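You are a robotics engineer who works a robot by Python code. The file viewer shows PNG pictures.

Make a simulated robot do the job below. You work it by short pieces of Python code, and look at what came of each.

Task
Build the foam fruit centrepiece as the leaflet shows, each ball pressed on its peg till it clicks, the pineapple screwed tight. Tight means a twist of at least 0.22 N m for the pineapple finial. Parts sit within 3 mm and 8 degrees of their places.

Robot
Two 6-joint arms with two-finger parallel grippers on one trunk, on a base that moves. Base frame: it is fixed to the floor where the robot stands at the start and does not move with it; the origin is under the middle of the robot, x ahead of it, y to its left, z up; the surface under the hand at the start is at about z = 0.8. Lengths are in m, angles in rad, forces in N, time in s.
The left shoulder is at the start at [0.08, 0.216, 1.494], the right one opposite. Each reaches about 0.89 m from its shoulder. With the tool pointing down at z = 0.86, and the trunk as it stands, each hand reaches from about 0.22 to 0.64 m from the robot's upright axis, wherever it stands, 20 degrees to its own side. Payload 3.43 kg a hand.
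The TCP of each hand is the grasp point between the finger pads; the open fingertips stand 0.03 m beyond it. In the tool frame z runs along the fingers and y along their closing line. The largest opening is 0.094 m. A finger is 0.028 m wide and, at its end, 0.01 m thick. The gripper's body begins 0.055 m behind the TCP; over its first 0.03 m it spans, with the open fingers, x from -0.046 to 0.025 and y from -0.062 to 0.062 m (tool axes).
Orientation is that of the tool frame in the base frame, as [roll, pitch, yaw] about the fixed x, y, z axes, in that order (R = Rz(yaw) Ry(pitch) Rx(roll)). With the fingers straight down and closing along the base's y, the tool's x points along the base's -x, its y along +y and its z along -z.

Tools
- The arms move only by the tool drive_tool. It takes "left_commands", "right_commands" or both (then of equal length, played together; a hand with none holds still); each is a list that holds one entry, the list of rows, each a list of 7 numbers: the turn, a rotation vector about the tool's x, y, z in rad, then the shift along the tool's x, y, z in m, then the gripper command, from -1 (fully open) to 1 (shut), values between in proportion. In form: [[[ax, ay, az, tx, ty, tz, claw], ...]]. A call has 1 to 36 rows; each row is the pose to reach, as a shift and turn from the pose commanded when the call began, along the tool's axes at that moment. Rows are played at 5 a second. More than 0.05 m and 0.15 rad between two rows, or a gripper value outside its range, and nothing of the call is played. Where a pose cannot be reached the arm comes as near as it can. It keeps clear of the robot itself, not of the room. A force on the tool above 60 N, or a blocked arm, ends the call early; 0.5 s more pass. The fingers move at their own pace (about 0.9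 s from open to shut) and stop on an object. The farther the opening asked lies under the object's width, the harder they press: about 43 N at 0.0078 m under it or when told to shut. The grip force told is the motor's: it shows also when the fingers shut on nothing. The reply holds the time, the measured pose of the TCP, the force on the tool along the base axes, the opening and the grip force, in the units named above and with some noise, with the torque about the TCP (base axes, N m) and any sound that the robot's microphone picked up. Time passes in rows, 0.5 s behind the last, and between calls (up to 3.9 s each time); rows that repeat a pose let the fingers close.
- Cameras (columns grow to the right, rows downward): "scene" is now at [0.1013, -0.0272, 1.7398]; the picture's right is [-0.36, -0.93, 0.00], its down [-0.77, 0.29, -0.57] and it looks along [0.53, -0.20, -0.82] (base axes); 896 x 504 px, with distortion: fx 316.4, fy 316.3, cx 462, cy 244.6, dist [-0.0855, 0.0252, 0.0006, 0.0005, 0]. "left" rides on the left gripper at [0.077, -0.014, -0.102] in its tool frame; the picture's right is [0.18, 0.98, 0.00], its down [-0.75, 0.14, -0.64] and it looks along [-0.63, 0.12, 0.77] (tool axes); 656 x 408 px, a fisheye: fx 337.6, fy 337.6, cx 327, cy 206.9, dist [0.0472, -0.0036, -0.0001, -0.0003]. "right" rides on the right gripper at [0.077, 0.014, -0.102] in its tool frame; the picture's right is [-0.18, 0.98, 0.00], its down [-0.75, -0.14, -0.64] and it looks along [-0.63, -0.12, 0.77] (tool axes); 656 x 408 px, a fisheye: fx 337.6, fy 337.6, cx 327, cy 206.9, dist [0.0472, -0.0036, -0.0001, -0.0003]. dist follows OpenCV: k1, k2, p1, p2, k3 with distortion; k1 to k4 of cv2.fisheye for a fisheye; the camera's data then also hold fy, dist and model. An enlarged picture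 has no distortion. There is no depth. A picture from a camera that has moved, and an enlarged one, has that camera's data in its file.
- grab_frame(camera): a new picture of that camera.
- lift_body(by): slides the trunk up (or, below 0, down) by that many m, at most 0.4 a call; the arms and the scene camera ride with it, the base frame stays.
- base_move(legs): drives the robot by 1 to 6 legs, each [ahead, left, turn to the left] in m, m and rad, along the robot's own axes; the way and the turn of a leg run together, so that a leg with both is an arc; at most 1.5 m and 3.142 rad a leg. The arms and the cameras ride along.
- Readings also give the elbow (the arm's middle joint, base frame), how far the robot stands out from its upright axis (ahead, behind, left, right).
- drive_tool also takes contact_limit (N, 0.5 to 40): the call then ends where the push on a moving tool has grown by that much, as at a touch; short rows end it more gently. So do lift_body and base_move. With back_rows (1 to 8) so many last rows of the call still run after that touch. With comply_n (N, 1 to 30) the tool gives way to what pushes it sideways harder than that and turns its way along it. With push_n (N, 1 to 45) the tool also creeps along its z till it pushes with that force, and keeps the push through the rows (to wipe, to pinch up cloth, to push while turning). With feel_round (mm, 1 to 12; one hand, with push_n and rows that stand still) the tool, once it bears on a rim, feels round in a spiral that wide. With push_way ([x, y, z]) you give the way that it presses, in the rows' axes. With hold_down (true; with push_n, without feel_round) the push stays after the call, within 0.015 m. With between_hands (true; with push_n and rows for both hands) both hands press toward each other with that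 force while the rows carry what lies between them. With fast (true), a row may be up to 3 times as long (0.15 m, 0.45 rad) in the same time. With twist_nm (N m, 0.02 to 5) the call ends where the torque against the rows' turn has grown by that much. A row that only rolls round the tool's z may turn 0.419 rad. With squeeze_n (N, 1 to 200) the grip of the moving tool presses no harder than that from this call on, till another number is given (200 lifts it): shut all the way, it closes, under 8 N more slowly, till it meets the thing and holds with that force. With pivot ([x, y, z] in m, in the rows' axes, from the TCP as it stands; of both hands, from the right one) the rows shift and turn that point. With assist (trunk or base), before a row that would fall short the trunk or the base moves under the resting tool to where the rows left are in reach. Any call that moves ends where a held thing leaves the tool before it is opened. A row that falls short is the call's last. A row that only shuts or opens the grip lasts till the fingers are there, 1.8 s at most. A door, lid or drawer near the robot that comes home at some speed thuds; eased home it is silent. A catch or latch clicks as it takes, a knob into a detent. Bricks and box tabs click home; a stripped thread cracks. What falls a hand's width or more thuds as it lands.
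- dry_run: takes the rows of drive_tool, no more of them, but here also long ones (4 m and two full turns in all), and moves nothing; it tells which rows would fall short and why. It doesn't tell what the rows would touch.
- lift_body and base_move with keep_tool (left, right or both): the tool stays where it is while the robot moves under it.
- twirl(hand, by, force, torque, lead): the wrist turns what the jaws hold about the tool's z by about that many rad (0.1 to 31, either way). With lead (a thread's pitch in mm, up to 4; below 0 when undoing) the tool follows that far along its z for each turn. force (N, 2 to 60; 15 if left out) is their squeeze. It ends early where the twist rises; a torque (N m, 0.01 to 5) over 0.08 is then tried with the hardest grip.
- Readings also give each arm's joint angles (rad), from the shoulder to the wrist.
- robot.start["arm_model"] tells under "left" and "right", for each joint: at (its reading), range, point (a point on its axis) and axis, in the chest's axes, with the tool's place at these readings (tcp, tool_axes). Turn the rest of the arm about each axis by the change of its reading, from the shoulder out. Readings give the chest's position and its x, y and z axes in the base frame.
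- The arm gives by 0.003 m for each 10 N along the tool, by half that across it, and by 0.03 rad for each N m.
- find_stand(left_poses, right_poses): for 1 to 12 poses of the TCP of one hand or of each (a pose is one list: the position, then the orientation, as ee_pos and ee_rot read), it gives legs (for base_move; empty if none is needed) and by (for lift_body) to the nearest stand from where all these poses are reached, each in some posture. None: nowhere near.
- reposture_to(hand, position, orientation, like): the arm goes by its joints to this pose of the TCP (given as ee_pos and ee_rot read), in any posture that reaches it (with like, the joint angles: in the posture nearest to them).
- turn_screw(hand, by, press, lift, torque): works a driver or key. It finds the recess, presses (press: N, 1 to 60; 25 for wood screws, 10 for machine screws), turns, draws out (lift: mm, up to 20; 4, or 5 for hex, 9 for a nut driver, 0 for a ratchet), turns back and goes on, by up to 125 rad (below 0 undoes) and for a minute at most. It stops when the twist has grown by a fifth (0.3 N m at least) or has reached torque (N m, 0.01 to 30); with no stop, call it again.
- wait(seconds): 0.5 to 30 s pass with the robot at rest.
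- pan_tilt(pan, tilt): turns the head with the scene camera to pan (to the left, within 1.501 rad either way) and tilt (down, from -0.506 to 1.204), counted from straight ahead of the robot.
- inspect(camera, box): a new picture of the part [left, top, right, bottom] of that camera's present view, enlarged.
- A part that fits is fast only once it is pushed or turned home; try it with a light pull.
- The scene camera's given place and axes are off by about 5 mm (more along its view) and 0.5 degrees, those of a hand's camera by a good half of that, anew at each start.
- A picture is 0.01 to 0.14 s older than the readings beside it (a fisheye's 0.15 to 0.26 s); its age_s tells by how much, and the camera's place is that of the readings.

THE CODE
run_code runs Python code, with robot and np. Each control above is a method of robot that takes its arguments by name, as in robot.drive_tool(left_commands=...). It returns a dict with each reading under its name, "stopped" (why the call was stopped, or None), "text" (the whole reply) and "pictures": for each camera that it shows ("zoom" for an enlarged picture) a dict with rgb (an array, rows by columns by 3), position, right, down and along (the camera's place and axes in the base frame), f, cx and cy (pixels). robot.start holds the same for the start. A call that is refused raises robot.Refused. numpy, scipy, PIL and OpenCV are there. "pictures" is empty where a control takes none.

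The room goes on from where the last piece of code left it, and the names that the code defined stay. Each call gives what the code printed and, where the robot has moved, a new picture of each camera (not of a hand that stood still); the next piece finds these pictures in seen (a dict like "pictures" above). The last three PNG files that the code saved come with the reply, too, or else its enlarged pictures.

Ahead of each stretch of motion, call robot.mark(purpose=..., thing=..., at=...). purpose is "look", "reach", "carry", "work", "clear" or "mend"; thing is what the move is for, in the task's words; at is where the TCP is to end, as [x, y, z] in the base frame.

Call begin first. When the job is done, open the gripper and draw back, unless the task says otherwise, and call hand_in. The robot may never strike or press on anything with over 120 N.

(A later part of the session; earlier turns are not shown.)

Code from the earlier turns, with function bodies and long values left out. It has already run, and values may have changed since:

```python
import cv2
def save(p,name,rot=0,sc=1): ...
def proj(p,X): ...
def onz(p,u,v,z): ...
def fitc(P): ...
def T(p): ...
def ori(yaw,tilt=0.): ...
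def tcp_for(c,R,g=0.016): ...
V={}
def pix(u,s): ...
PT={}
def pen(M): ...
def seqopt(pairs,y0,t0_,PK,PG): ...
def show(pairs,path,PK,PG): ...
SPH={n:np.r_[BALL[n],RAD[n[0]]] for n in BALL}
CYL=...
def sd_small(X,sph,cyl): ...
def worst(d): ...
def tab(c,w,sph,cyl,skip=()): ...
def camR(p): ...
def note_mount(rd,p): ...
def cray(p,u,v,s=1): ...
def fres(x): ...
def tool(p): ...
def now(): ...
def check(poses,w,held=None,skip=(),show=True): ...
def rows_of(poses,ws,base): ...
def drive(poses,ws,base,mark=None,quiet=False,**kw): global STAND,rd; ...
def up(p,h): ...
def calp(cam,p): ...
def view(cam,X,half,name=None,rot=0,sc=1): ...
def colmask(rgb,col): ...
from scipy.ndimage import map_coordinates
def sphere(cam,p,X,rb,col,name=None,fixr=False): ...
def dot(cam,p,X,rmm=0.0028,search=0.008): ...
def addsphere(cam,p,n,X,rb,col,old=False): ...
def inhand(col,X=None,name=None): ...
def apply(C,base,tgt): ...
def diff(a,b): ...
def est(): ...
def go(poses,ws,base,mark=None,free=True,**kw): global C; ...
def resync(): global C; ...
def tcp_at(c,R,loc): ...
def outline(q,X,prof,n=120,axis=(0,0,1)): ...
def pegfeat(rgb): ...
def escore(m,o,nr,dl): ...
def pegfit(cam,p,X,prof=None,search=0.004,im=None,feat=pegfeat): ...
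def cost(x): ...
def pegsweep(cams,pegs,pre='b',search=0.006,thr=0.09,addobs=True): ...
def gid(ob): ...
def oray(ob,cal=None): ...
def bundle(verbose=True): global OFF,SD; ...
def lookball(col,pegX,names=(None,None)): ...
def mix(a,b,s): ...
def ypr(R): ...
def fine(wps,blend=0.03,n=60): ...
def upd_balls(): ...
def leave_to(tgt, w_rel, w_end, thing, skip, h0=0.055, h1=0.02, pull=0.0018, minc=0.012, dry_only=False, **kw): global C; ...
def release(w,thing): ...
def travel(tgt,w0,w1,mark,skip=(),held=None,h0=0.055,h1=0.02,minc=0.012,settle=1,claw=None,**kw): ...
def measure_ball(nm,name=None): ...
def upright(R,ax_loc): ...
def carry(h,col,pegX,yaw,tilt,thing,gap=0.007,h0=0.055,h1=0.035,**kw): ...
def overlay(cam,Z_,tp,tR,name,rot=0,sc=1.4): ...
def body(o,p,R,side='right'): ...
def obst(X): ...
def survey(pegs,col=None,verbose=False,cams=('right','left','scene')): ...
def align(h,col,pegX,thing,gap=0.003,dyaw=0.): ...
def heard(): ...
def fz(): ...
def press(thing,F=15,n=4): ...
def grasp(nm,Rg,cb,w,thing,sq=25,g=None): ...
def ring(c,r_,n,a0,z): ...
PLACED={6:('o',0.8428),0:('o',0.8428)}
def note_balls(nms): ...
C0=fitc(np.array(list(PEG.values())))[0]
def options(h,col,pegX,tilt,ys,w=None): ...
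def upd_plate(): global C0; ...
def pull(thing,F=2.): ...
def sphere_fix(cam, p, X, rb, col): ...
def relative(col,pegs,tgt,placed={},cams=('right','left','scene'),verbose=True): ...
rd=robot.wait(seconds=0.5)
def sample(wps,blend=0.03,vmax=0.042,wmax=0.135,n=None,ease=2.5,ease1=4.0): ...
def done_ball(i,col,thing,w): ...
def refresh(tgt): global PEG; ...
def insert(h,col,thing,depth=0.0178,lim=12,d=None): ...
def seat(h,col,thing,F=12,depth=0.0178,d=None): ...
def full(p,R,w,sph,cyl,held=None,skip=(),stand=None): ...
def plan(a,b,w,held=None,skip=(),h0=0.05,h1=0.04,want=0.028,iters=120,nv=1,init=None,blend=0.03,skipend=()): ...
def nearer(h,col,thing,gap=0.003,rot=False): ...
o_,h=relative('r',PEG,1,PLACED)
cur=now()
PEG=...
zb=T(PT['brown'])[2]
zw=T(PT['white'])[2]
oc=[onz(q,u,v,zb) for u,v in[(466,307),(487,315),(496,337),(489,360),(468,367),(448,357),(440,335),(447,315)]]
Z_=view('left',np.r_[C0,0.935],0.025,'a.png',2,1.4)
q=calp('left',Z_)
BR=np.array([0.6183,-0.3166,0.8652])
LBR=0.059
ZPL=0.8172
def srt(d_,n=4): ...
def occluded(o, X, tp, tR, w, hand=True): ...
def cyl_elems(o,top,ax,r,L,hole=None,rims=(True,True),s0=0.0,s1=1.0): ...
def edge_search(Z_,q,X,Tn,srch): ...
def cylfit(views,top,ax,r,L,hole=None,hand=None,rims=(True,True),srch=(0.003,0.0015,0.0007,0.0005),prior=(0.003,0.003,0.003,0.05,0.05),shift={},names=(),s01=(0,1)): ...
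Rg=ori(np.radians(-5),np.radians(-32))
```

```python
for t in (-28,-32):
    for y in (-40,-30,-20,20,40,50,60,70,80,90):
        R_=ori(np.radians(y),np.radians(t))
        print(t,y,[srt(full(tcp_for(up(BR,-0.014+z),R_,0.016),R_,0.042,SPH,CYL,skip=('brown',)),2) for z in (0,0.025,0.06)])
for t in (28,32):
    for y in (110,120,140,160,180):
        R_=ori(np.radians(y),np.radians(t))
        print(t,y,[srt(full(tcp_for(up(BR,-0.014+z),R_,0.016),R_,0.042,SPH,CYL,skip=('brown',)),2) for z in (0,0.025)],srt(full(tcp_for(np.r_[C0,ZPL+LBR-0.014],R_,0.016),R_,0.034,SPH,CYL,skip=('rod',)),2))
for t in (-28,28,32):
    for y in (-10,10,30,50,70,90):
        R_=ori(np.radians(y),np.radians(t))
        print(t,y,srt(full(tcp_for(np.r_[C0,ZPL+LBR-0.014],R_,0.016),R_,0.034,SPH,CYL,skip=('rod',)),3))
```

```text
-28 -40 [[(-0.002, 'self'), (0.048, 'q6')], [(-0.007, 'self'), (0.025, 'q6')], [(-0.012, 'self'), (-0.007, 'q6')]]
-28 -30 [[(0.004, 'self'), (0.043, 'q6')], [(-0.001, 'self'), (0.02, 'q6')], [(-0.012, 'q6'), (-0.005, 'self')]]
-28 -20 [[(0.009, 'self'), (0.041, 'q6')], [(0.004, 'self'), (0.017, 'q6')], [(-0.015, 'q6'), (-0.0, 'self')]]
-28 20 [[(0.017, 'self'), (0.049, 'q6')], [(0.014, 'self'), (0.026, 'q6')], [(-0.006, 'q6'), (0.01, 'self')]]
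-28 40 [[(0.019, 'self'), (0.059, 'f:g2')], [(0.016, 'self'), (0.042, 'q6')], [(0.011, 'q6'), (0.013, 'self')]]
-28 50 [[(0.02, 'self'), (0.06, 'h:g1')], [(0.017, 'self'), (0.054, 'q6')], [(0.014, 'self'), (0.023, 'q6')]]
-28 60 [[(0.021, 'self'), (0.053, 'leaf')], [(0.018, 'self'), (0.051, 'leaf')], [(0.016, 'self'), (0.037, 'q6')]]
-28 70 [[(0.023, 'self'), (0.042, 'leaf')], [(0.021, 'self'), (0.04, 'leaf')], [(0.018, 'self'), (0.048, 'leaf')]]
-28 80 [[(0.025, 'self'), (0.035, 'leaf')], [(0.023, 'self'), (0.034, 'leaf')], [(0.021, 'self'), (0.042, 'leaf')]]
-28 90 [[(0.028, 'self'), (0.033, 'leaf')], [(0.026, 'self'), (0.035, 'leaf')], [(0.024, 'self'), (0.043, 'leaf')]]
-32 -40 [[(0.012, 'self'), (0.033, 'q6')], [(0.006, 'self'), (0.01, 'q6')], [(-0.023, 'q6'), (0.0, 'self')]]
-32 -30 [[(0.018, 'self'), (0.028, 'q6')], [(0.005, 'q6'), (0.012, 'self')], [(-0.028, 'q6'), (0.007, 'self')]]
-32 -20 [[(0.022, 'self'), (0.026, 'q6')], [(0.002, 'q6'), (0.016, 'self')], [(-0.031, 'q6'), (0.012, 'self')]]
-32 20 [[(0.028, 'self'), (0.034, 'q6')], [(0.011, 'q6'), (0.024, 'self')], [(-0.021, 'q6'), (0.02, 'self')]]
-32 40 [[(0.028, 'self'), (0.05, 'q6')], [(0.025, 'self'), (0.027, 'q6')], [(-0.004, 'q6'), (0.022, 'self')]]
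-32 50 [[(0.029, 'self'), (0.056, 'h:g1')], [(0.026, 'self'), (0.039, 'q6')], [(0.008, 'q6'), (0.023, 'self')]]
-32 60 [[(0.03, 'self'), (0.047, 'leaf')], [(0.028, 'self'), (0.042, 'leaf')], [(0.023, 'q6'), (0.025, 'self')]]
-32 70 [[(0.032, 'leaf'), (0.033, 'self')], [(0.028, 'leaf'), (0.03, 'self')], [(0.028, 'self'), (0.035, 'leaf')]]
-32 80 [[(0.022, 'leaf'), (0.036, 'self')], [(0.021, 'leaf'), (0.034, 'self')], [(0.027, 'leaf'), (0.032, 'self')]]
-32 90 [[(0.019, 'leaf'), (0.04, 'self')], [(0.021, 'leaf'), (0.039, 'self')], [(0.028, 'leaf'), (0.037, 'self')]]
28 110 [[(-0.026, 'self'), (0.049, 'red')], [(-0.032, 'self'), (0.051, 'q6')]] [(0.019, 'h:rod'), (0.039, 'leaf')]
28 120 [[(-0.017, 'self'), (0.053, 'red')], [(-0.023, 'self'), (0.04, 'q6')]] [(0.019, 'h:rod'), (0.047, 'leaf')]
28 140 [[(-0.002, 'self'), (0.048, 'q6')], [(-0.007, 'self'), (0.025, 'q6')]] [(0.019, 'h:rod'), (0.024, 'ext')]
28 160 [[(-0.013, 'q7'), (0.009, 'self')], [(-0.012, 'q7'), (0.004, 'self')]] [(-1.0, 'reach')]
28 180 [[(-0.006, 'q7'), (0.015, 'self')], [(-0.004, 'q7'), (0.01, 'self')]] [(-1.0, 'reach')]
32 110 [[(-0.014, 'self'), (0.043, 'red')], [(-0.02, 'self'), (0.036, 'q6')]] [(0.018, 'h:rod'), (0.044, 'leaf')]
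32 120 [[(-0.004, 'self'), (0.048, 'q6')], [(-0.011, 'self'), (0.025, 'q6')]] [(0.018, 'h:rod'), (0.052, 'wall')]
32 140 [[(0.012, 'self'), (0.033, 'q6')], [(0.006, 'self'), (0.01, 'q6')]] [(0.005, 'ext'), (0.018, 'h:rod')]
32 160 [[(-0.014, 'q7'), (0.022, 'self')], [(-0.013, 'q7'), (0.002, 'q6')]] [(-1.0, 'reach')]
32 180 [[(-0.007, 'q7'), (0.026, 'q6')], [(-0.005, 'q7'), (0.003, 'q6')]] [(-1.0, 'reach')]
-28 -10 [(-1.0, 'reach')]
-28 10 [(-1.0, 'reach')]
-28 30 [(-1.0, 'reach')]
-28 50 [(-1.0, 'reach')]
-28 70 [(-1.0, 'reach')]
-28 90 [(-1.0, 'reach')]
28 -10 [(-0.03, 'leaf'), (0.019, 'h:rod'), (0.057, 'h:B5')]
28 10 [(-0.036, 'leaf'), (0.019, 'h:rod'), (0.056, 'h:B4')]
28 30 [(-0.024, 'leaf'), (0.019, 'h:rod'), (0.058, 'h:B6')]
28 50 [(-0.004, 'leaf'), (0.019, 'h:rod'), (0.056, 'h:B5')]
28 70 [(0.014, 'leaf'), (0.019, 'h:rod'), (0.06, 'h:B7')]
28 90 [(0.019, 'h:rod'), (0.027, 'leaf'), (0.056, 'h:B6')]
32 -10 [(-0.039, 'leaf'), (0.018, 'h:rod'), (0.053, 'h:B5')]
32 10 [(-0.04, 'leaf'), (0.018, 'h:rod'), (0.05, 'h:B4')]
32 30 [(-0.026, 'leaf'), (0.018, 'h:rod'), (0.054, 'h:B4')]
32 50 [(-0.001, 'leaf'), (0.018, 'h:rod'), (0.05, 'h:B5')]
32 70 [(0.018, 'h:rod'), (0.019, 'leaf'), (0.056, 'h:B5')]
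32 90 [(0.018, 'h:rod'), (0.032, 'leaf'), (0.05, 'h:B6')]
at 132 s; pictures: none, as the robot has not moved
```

```python
Rg=ori(np.radians(62),np.radians(-32))
travel((up(tcp_for(up(BR,-0.014),Rg,0.016),0.035),Rg),0.056,0.044,('reach','brown spacer'),skip=('B1',),want=0.025,iters=350,h0=0.075,h1=0.01,nv=2,init=[0.06,0.03,0.11,-0.3,0.3, 0.09,-0.05,0.03,-0.1,0.3],minc=0.016,settle=2)
vs=[(cam,view(cam,up(BR,-0.03),0.05)) for cam in('right','scene')]
fb=cylfit(vs,BR,[0,0,1],0.0112,LBR,0.0047,hand=(*now(),0.044),names=('a.png','b.png'),prior=(0.003,0.003,0.001,0.005,0.005));print(fb)
refresh(1)
```

```text
via [ 0.055  0.046  0.074  0.068 -0.047 -0.022 -0.038  0.007 -0.168  0.223] cost 0.808
clear (0.018, 'f:B0') [(0.018, 'f:B0')]
rows 22
t 136.9 stop None | tcp(T) [ 0.6219 -0.3107  0.9007] F(T) [-0.4  0.  -0.3] Tq [0.01, 0.0, 0.0] open 0.0439 grip 0.1 H 1.4942
   > right joints allow a turn about the tool's z of: [3.665, -2.094]
   meas-cmd [ 3.3 -1.   5. ] [-10.2   3.3   3.3]  meas-aim (array([ 0.7, -0.4,  0.9]), array([-2.2,  4.4,  1.7]))
{'top': array([ 0.6185, -0.3157,  0.8647]), 'ax': array([0.0008, 0.0132, 0.9999]), 'bot': array([ 0.6184, -0.3165,  0.8057]), 'inl': [(156, 162), (0, 0)], 'sd': array([0.0884, 0.071 , 0.6815, 2.6198, 2.8824])}
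left:B6,B0,B2,B4,B7,B5,B3,B1 scene:B6,B0,B2,B4,B7,B5,B3,B1 | plate [0.3 0.3] 0.22 cams [-0.2  1.1  0.8  0.2 -0.4  0.4] maxres 0.7
plate [ 0.8541 -0.0197] -1.4663827935398184
at 137 s; pictures: scene, right, a.png, b.png
```

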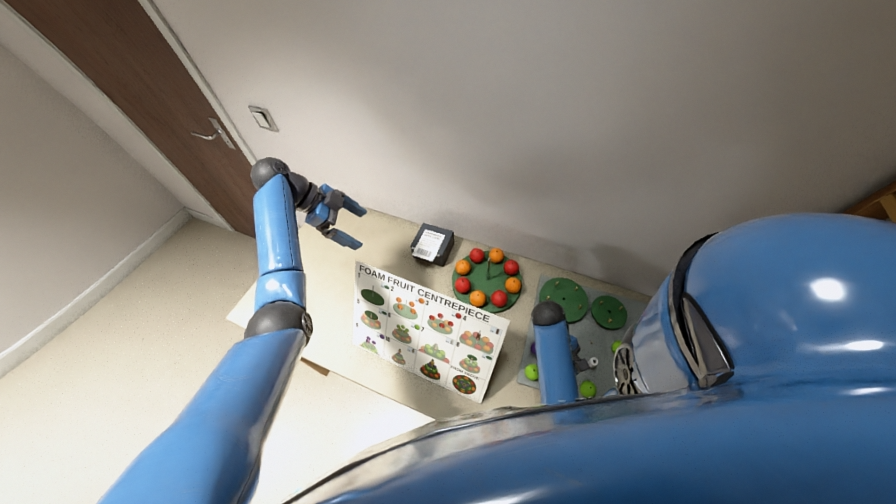

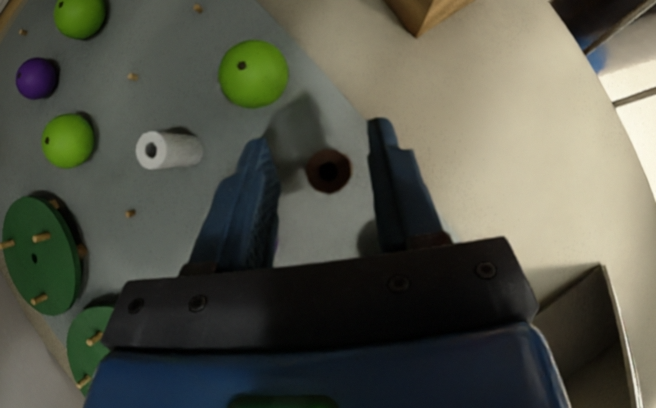

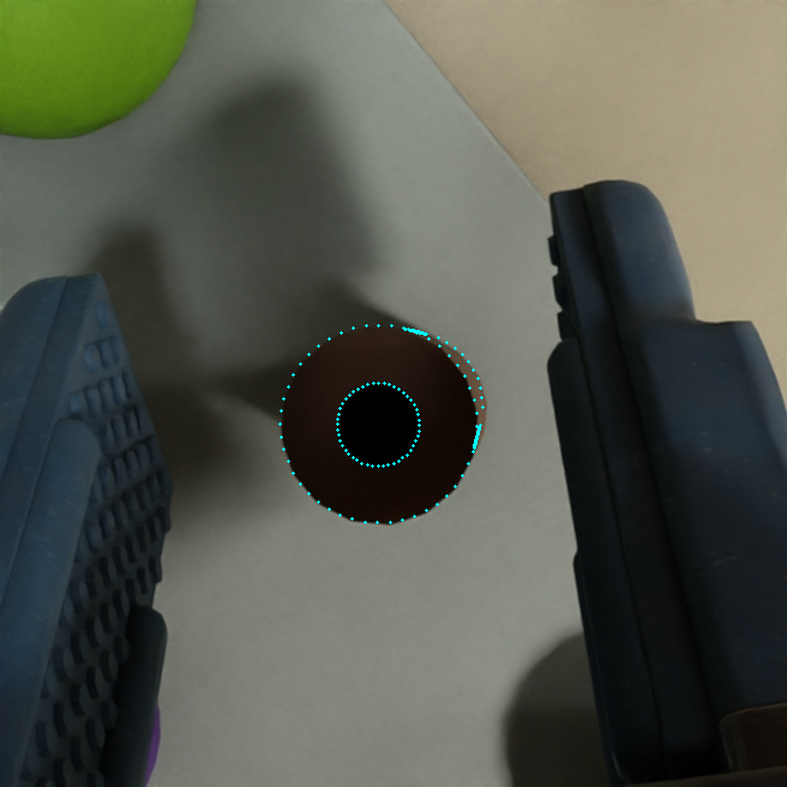

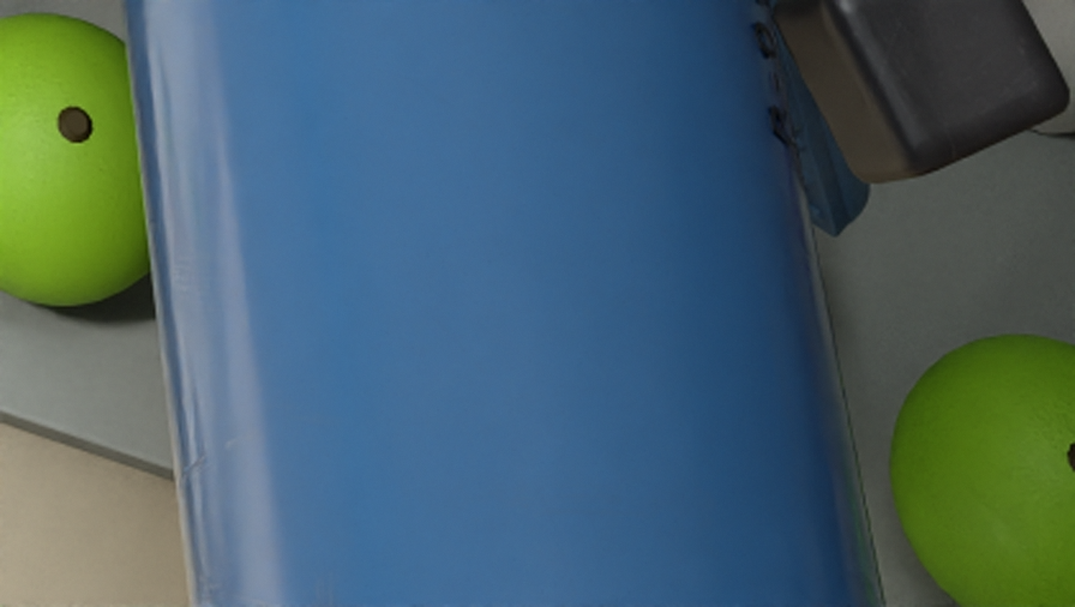

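```python
cur=now();tp_=fb['top'].copy();tp_[2]=BR[2];pg=tcp_for(up(tp_,-0.015),Rg,0.016)
path=sample([cur,(pg,Rg)],vmax=0.025);check(fine([cur,(pg,Rg)],n=10),0.044,skip=('brown',))
go(path+[path[-1]]*2,[0.044]*len(path)+[0,0],cur,('reach','brown spacer'),free=False,squeeze_n=20)
tp,tR=now();vs=[('right',view('right',up(tp_,-0.02),0.035))]
fb=cylfit(vs,tp_,[0,0,1],0.0112,LBR,0.0047,hand=(tp,tR,0.022),names=('a.png',),prior=(0.003,0.003,0.001,0.005,0.005));print(fb)
topL=tR.T@(fb['top']-tp);axL=tR.T@np.array([0,0,1.]);print(topL,axL)
```

```text
clear (0.029, 'self') []
t 139.9 stop None | tcp(T) [ 0.6204 -0.3097  0.8646] F(T) [-0.5 -0.3  1.2] Tq [-0.04, 0.05, 0.0] open 0.0213 grip 21.2 H 1.4942
   > right joints allow a turn about the tool's z of: [3.665, -2.269]
   meas-cmd [ 2.6 -3.3  4.6] [-12.1   2.    2.7]  meas-aim (array([-0.6, -1.9, -0.4]), array([-1.8, -1.3, -0.6]))
{'top': array([ 0.6191, -0.3157,  0.8651]), 'ax': array([ 0.0014, -0.001 ,  1.    ]), 'bot': array([ 0.619 , -0.3157,  0.8061]), 'inl': [(137, 141)], 'sd': array([0.0942, 0.0653, 0.5584, 3.3891, 3.5596])}
[ 0.0062 -0.0001  0.0019] [ 0.5308 -0.0021 -0.8475]
at 140 s; pictures: scene, right, a.png
```

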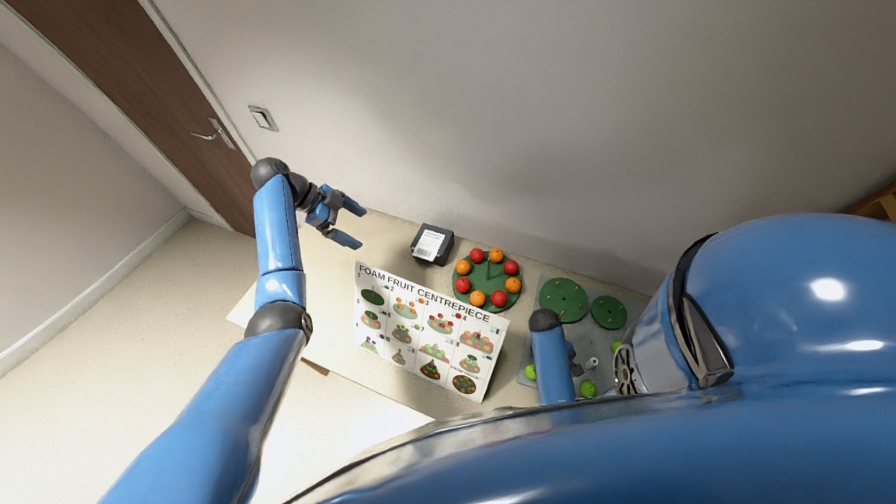

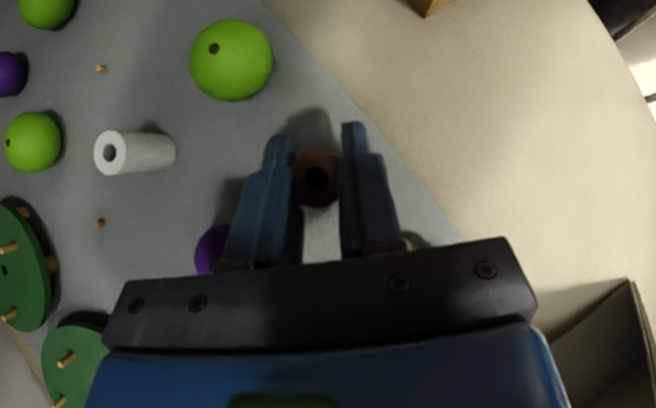

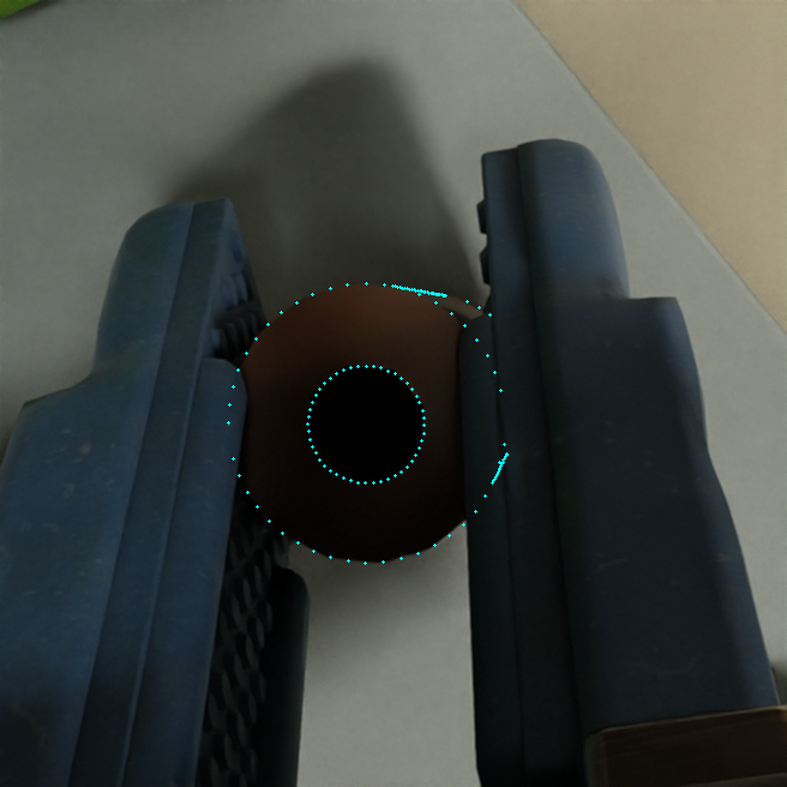

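```python
CYL.pop('brown');ZROD=0.9507
Rp=upright(ori(np.radians(-70),np.radians(-32)),axL)
heldS=[np.r_[topL-s*axL,0.0122] for s in(0.008,0.022,0.036,0.049)]
tgt=(tcp_at(np.r_[C0,ZROD+0.012+LBR],Rp,topL),Rp)
travel(tgt,0.0224,0.0224,('carry','brown spacer to the rod'),held=heldS,h0=0.05,h1=0.015,want=0.024,nv=2,iters=350,init=[0.05,-0.05,0.0,0,0.35, 0.05,-0.05,0.02,0,0.35],minc=0.016,settle=2)
def rodfit(views,hand,shift={},names=(),ztop=None,L=0.05):
    top=np.r_[C0,(ztop or ZROD-0.011)]
    return cylfit(views,top,[0,0,1],0.004,L,None,hand=hand,rims=(False,False),srch=(0.0025,0.0012,0.0006),prior=(0.003,0.003,0.0001,0.002,0.002),shift=shift,names=names)
def spacer_look(L,names=('a.png','b.png','c.png'),rodL=0.06):
    tp,tR=now();top=tp+tR@topL;ax=tR@axL;hand=(tp,tR,0.022)
    o_,_=relative(None,PEG,np.r_[C0,0.84],PLACED)
    sh={c:o_['cam'][3*i:3*i+3] for i,c in enumerate(('right','left','scene'))}
    vs=[('left',view('left',top-0.055*ax,0.06)),('scene',view('scene',top-0.055*ax,0.06)),('right',view('right',top-0.02*ax,0.03))]
    fs=cylfit(vs,top,ax,0.0112,L,0.0047,hand=hand,names=names,shift=sh,prior=(0.002,0.002,0.002,0.03,0.03))
    fr=rodfit(vs[:2],hand,sh,L=rodL)
    print('spacer',fs,'\nrod',fr,'\nplate centre',o_['move'](np.r_[C0,0.84]))
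    return fs,fr,o_,sh,vs
fs,fr,o_,sh,vs=spacer_look(LBR)
```

```text
via [-0.011 -0.023 -0.023 -0.388  0.388 -0.011 -0.045 -0.032 -0.024  0.328] cost 0.736
clear (0.02, 'b:rod') []
rows 25
t 145.0 stop None | tcp(T) [ 0.8566 -0.0248  1.0222] F(T) [ 0.   0.3 -0.4] Tq [0.01, 0.0, 0.01] open 0.0213 grip 19.1 H 1.4942
   > right joints allow a turn about the tool's z of: [1.222, -4.712]
   meas-cmd [0.7 2.4 2. ] [-7.5  2.4  4.5]  meas-aim (array([-0.8,  1.2,  2.3]), array([0.7, 2.6, 2.7]))
right:B0,B2,B4,B3,B1 left:B6,B0,B2,B4,B7,B5,B3,B1 scene:B6,B0,B2,B4,B7,B5,B3,B1 | plate [0.2 0.7] -0.06 cams [ 0.2  0.6  0.3 -0.5  0.9  0.9  0.  -1.1  0.3] maxres 1.1
spacer {'top': array([ 0.8533, -0.0192,  1.0244]), 'ax': array([-0.0081, -0.0018,  1.    ]), 'bot': array([ 0.8538, -0.0191,  0.9654]), 'inl': [(123, 139), (54, 58), (137, 141)], 'sd': array([0.0588, 0.0578, 0.0763, 3.1171, 2.6956])} 
rod {'top': array([ 0.8544, -0.0192,  0.9397]), 'ax': array([-0., -0.,  1.]), 'bot': array([ 0.8544, -0.0192,  0.8797]), 'inl': [(54, 55), (60, 60)], 'sd': array([0.1115, 0.0995, 0.1   , 1.9025, 1.8532])} 
plate centre [ 0.8543 -0.0189  0.84  ]
at 145 s; pictures: scene, right, a.png, b.png, c.png
```

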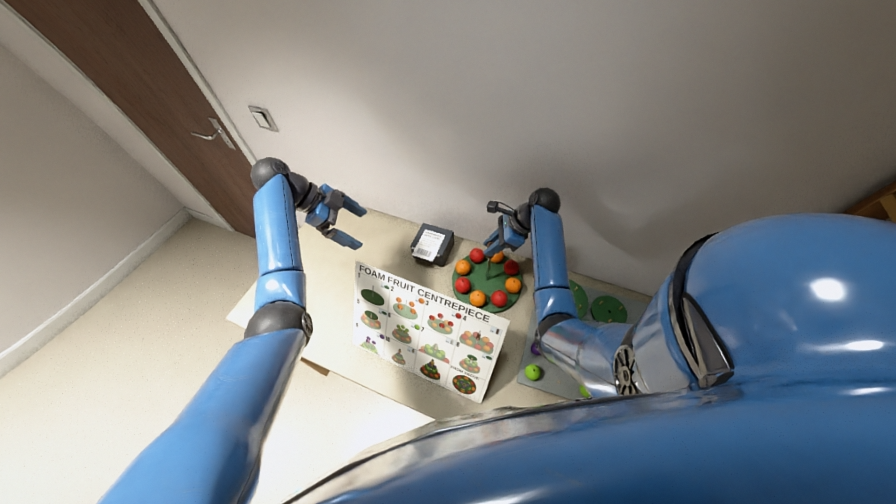

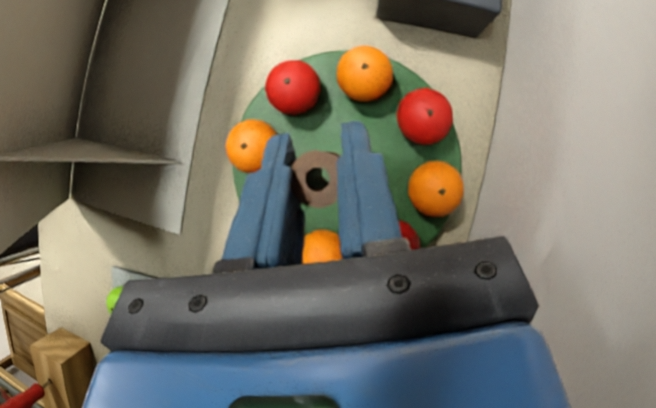

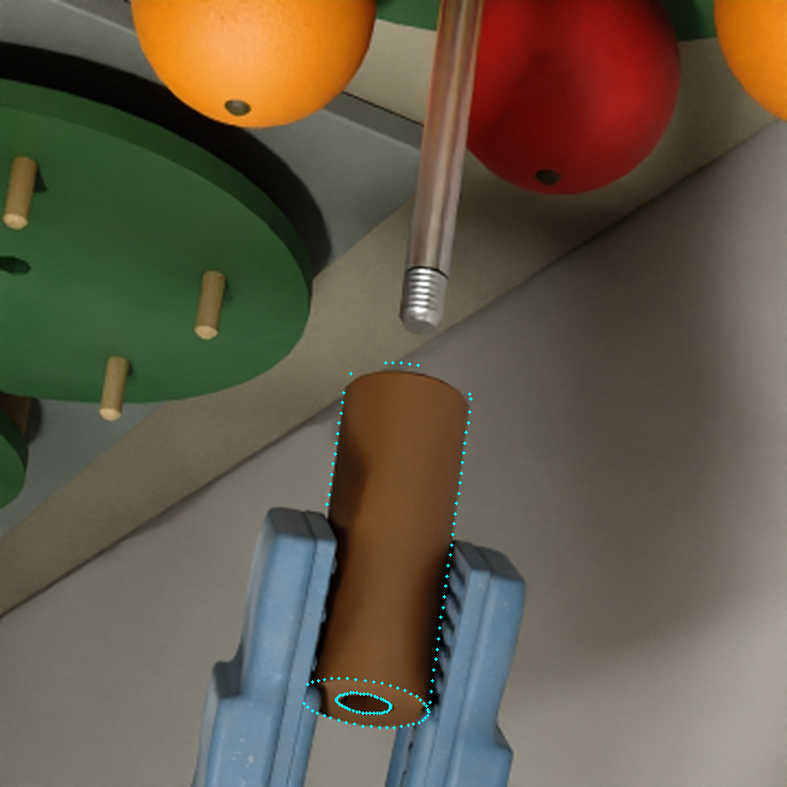

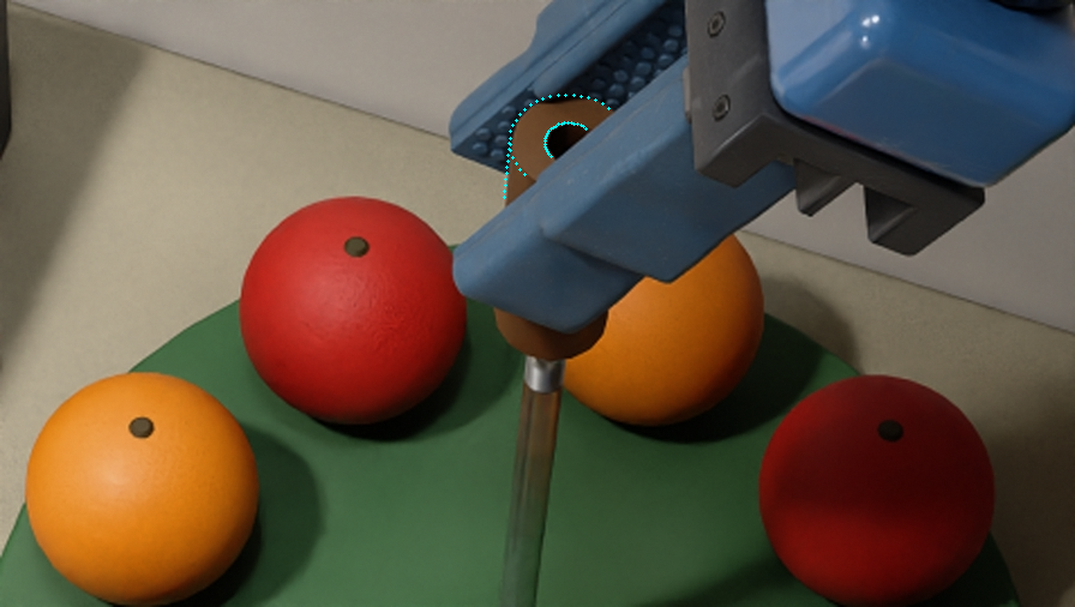

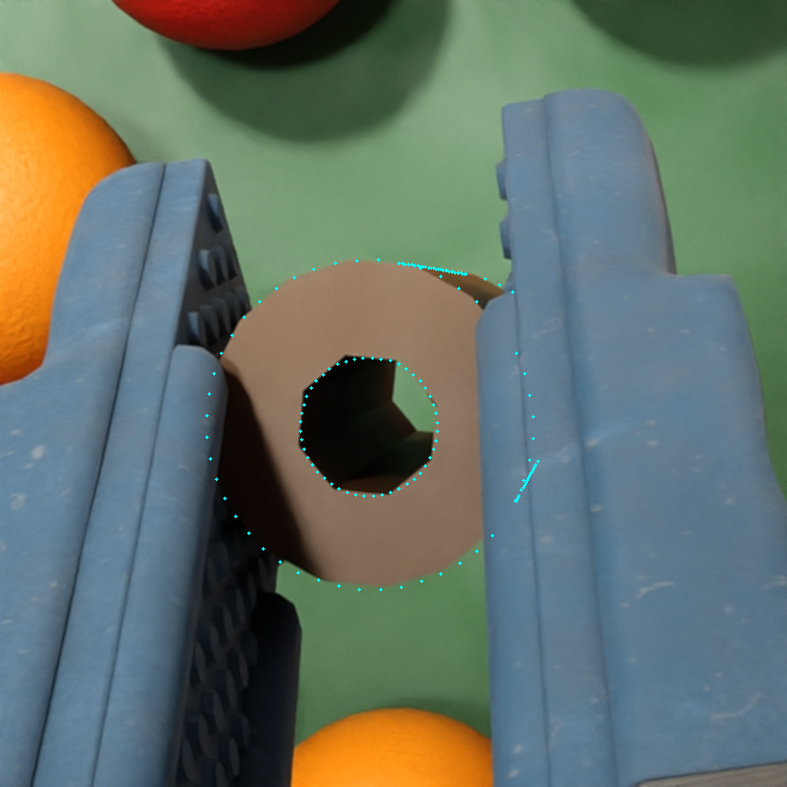

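```python
cur=now();LBR=0.0578;d=np.r_[(fr['top']-fs['bot'])[:2],0];zb=fs['top'][2]-LBR
zs=np.arange(0.004,0.0451,0.0045)
go([(cur[0]+d+[0,0,-z],cur[1]) for z in zs],0,cur,('work','slide the brown spacer down the rod'),free=False,contact_limit=5)
print('down',(cur[0][2]-now()[0][2])*1000)
Z_=view('left',np.r_[C0,0.96],0.06,'a.png',2)
```

```text
t 147.4 stop None | tcp(T) [ 0.857  -0.0264  0.9775] F(T) [-0.6  0.3  0. ] Tq [0.05, 0.0, 0.01] open 0.0213 grip 18.5 H 1.4943
   > right joints allow a turn about the tool's z of: [1.396, -4.538]
   meas-cmd [1.4 0.5 1.9] [-8.9  0.6  4.8]  meas-aim (array([ 0.8, -1.5, -0.1]), array([-1.3, -1.8,  0.3]))
down 44.5974664513884
at 147 s; pictures: scene, right, a.png
```

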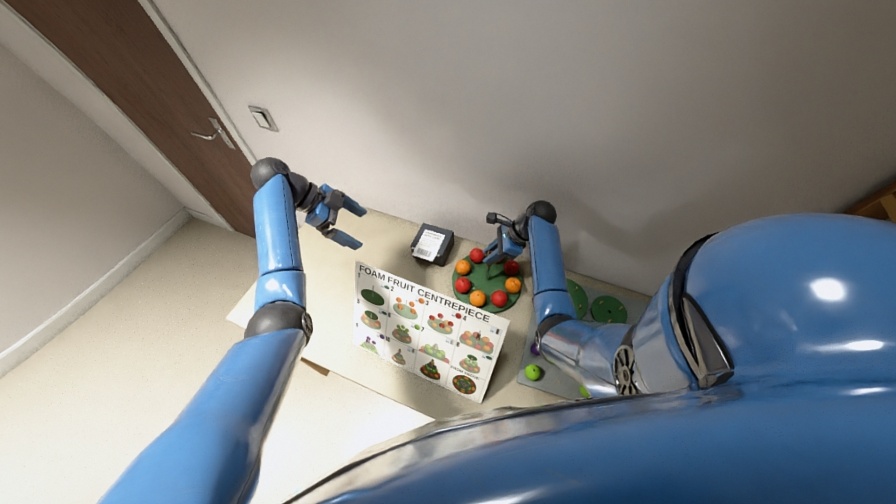

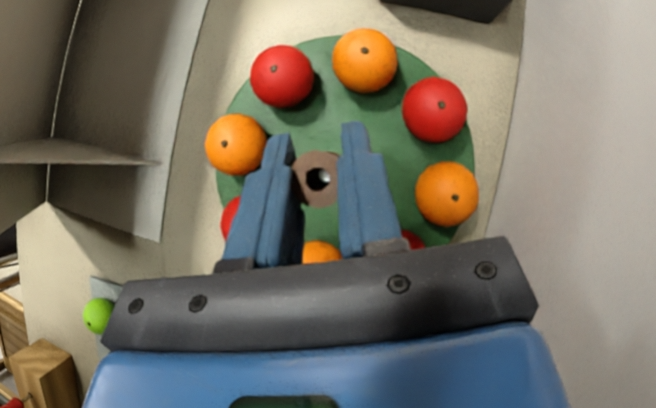

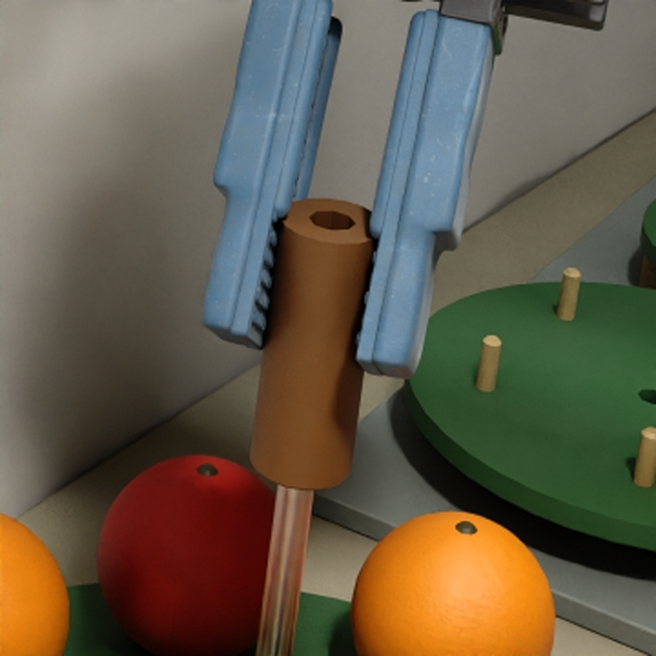

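```python
z0=zb-(cur[0][2]-now()[0][2]);cur=now();tot=z0-ZPL+0.0015;print(z0,tot)
print(srt(full(up(cur[0],-tot),cur[1],0.034,SPH,CYL,skip=('rod',))))
zs=np.r_[np.linspace(0,tot-0.006,21)[1:],tot-0.003,tot-0.001,tot]
go([(cur[0]+np.array([-0.0005,0.0009,0])*min(1,z/0.01)+[0,0,-z],cur[1]) for z in zs],0,cur,('work','slide the brown spacer down the rod'),free=False,contact_limit=5)
print('down',(cur[0][2]-now()[0][2])*1000)
tp,tR=now();Z_=view('left',np.r_[C0,0.88],0.08,'a.png',2);print('top',tp+tR@topL)
```

```text
0.9220264825477643 0.10632648254776428
[(0.023, 'h:rod'), (0.037, 'h:B7'), (0.038, 'h:B6'), (0.046, 'leaf')]
t 151.1 stop stopped in row 16 (right hand): the force on the tool changed by as much as was asked; the commanded pose now lies on the row's line, as far along as the tool got | tcp(T) [ 0.856  -0.0258  0.9058] F(T) [-0.   0.1 -0.7] Tq [0.0, 0.0, 0.02] open 0.0213 grip 18.9 H 1.4942
   > right joints allow a turn about the tool's z of: [1.396, -4.363]
   > stopped in row 16 (right hand): the force on the tool changed by as much as was asked; the commanded pose now lies on the row's line, as far along as the tool got
down 71.6468254850351
top [ 0.8535 -0.0203  0.9078]
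at 151 s; pictures: scene, right, a.png
```

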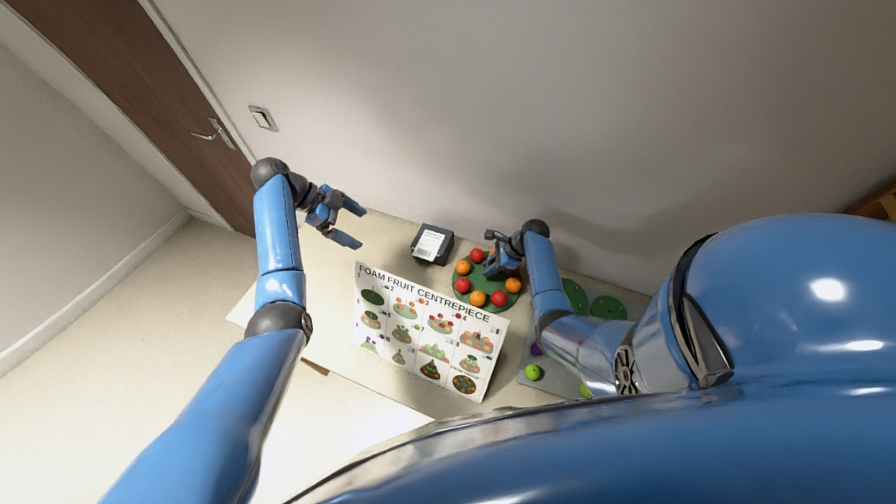

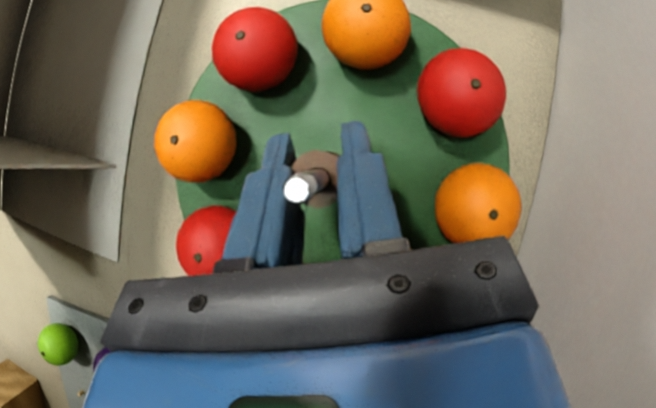

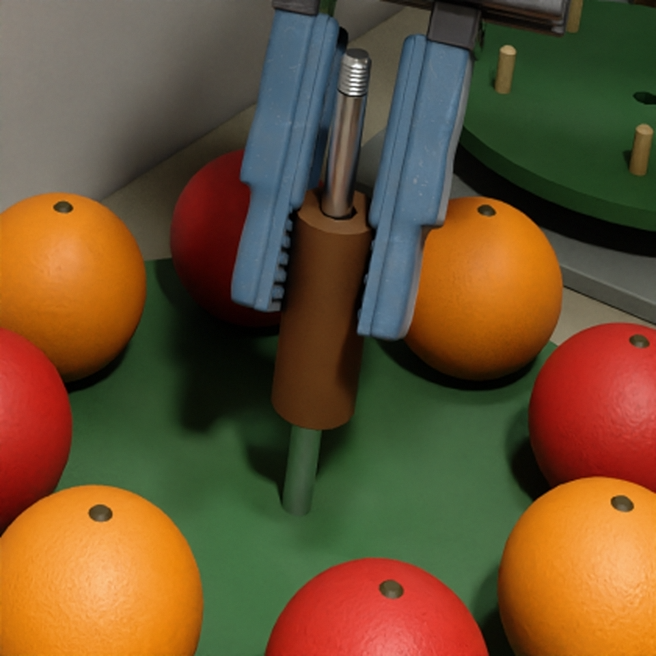

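```python
import inspect as _i
print(now(), CYL)
tp,tR=now()
view('left',np.r_[C0,0.87],0.11,'a.png');view('scene',np.r_[C0,0.87],0.13,'b.png');view('right',np.r_[C0,0.88],0.09,'c.png');
```

```text
(array([ 0.8557, -0.0261,  0.9061]), array([[-0.2915,  0.9383, -0.1859],
       [ 0.7976,  0.3458,  0.4942],
       [ 0.528 , -0.0042, -0.8492]])) {'white': [np.float64(0.6946867950892857), np.float64(-0.3897115578945244), 0.0105, 0.806, np.float64(0.8570148568456144)], 'mid': [np.float64(0.8697195748238307), np.float64(-0.2740263443005223), 0.079, 0.81, 0.835], 'top': [np.float64(0.877604773717673), np.float64(-0.41870854337307656), 0.056, 0.81, 0.835], 'midp': [np.float64(0.8697195748238307), np.float64(-0.2740263443005223), 0.058, 0.81, 0.851], 'topp': [np.float64(0.877604773717673), np.float64(-0.41870854337307656), 0.04, 0.81, 0.851], 'pine': [0.885, -0.555, 0.024, 0.81, 0.925], 'rod': [np.float64(0.8541057388475427), np.float64(-0.01967400703930311), 0.004, 0.81, 0.951], 'plate': [np.float64(0.8541057388475427), np.float64(-0.01967400703930311), 0.117, 0.8, 0.818]}
at 151 s; pictures: a.png, b.png, c.png
```

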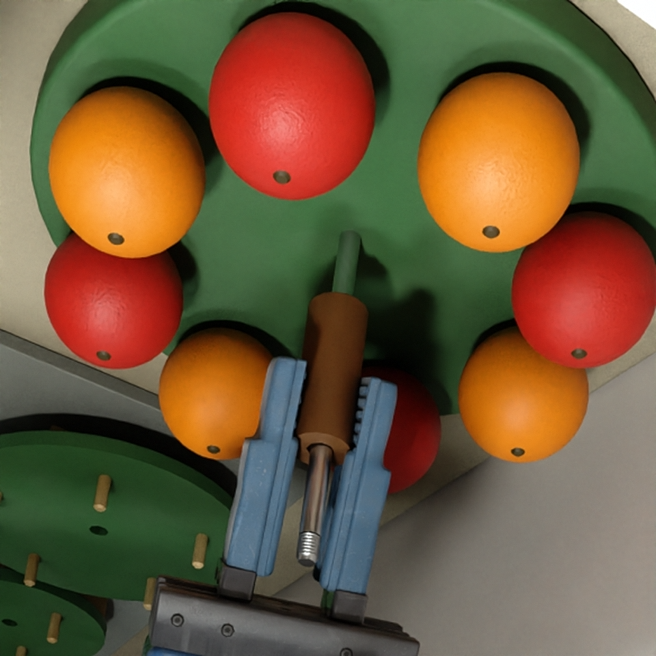

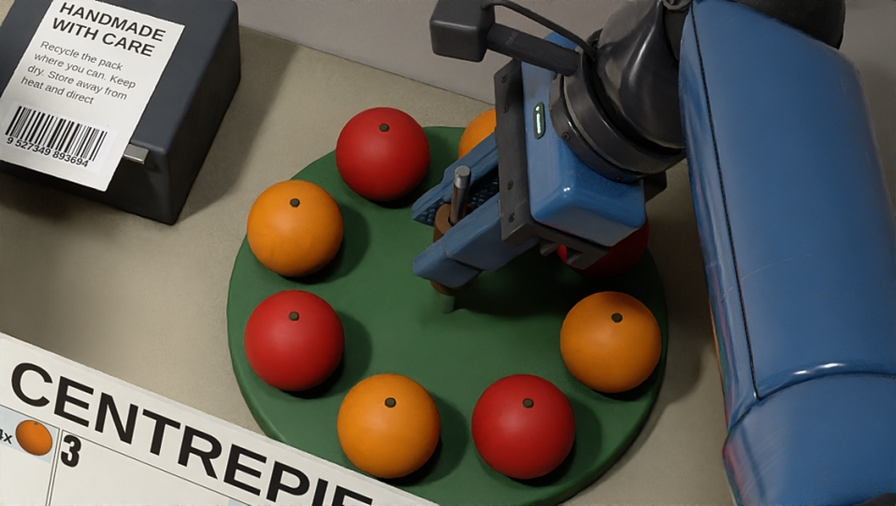

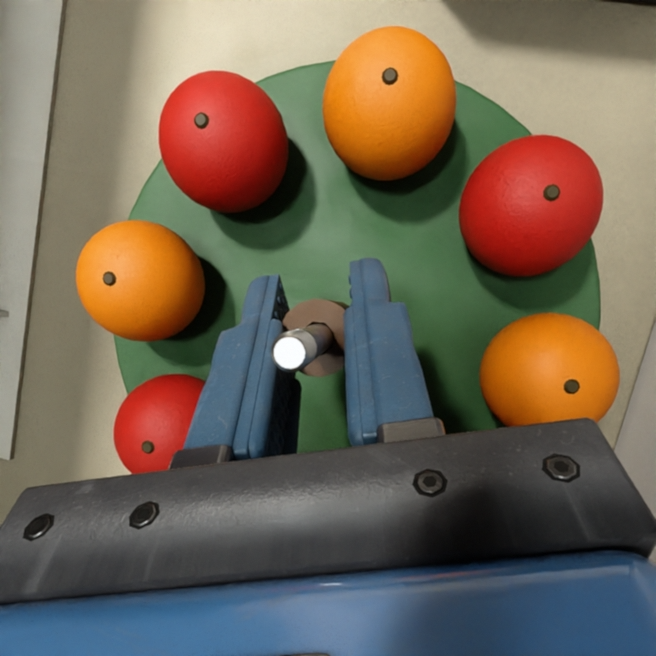

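```python
cur=now()
print(srt(full(up(cur[0],-0.034),cur[1],0.034,SPH,CYL,skip=('rod','plate'))) )
print(topL,axL,cur[0]+cur[1]@topL,cur[1]@axL,LBR,ZPL)
```

```text
[(0.022, 'h:rod'), (0.038, 'h:B6'), (0.038, 'h:B7'), (0.045, 'leaf')]
[ 0.0062 -0.0001  0.0019] [ 0.5308 -0.0021 -0.8475] [ 0.8535 -0.0203  0.9078] [0.0009 0.0038 1.    ] 0.0578 0.8172
at 151 s; pictures: none, as the robot has not moved
```

```python
cur=now()
zs=[0.004,0.009,0.014,0.019,0.024,0.028,0.031,0.033,0.0345]
go([(cur[0]+np.array([0.0002,0.0003,-z]),cur[1]) for z in zs],0,cur,('work','slide the brown spacer down the rod'),free=False,contact_limit=8)
tp,tR=now();print('moved',(cur[0]-tp)*1000,'top',tp+tR@topL,T(rd['right_force']))
view('left',np.r_[C0,0.85],0.06,'a.png');view('scene',np.r_[C0,0.87],0.08,'b.png');
```

```text
t 153.2 stop None | tcp(T) [ 0.856  -0.0246  0.8735] F(T) [-0.9 -0.6  4.6] Tq [-0.01, 0.03, -0.03] open 0.0213 grip 19.1 H 1.4943
   > right joints allow a turn about the tool's z of: [1.571, -4.363]
   meas-cmd [  2.    2.  -66.7] [-6.2  1.4  6.4]  meas-aim (array([1.8, 2.1, 3.1]), array([5.9, 0.7, 0.6]))
moved [-1.9768 -2.3993 31.3878] top [ 0.8554 -0.0179  0.8764] [-0.9212 -0.558   4.6   ]
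at 153 s; pictures: scene, right, a.png, b.png
```

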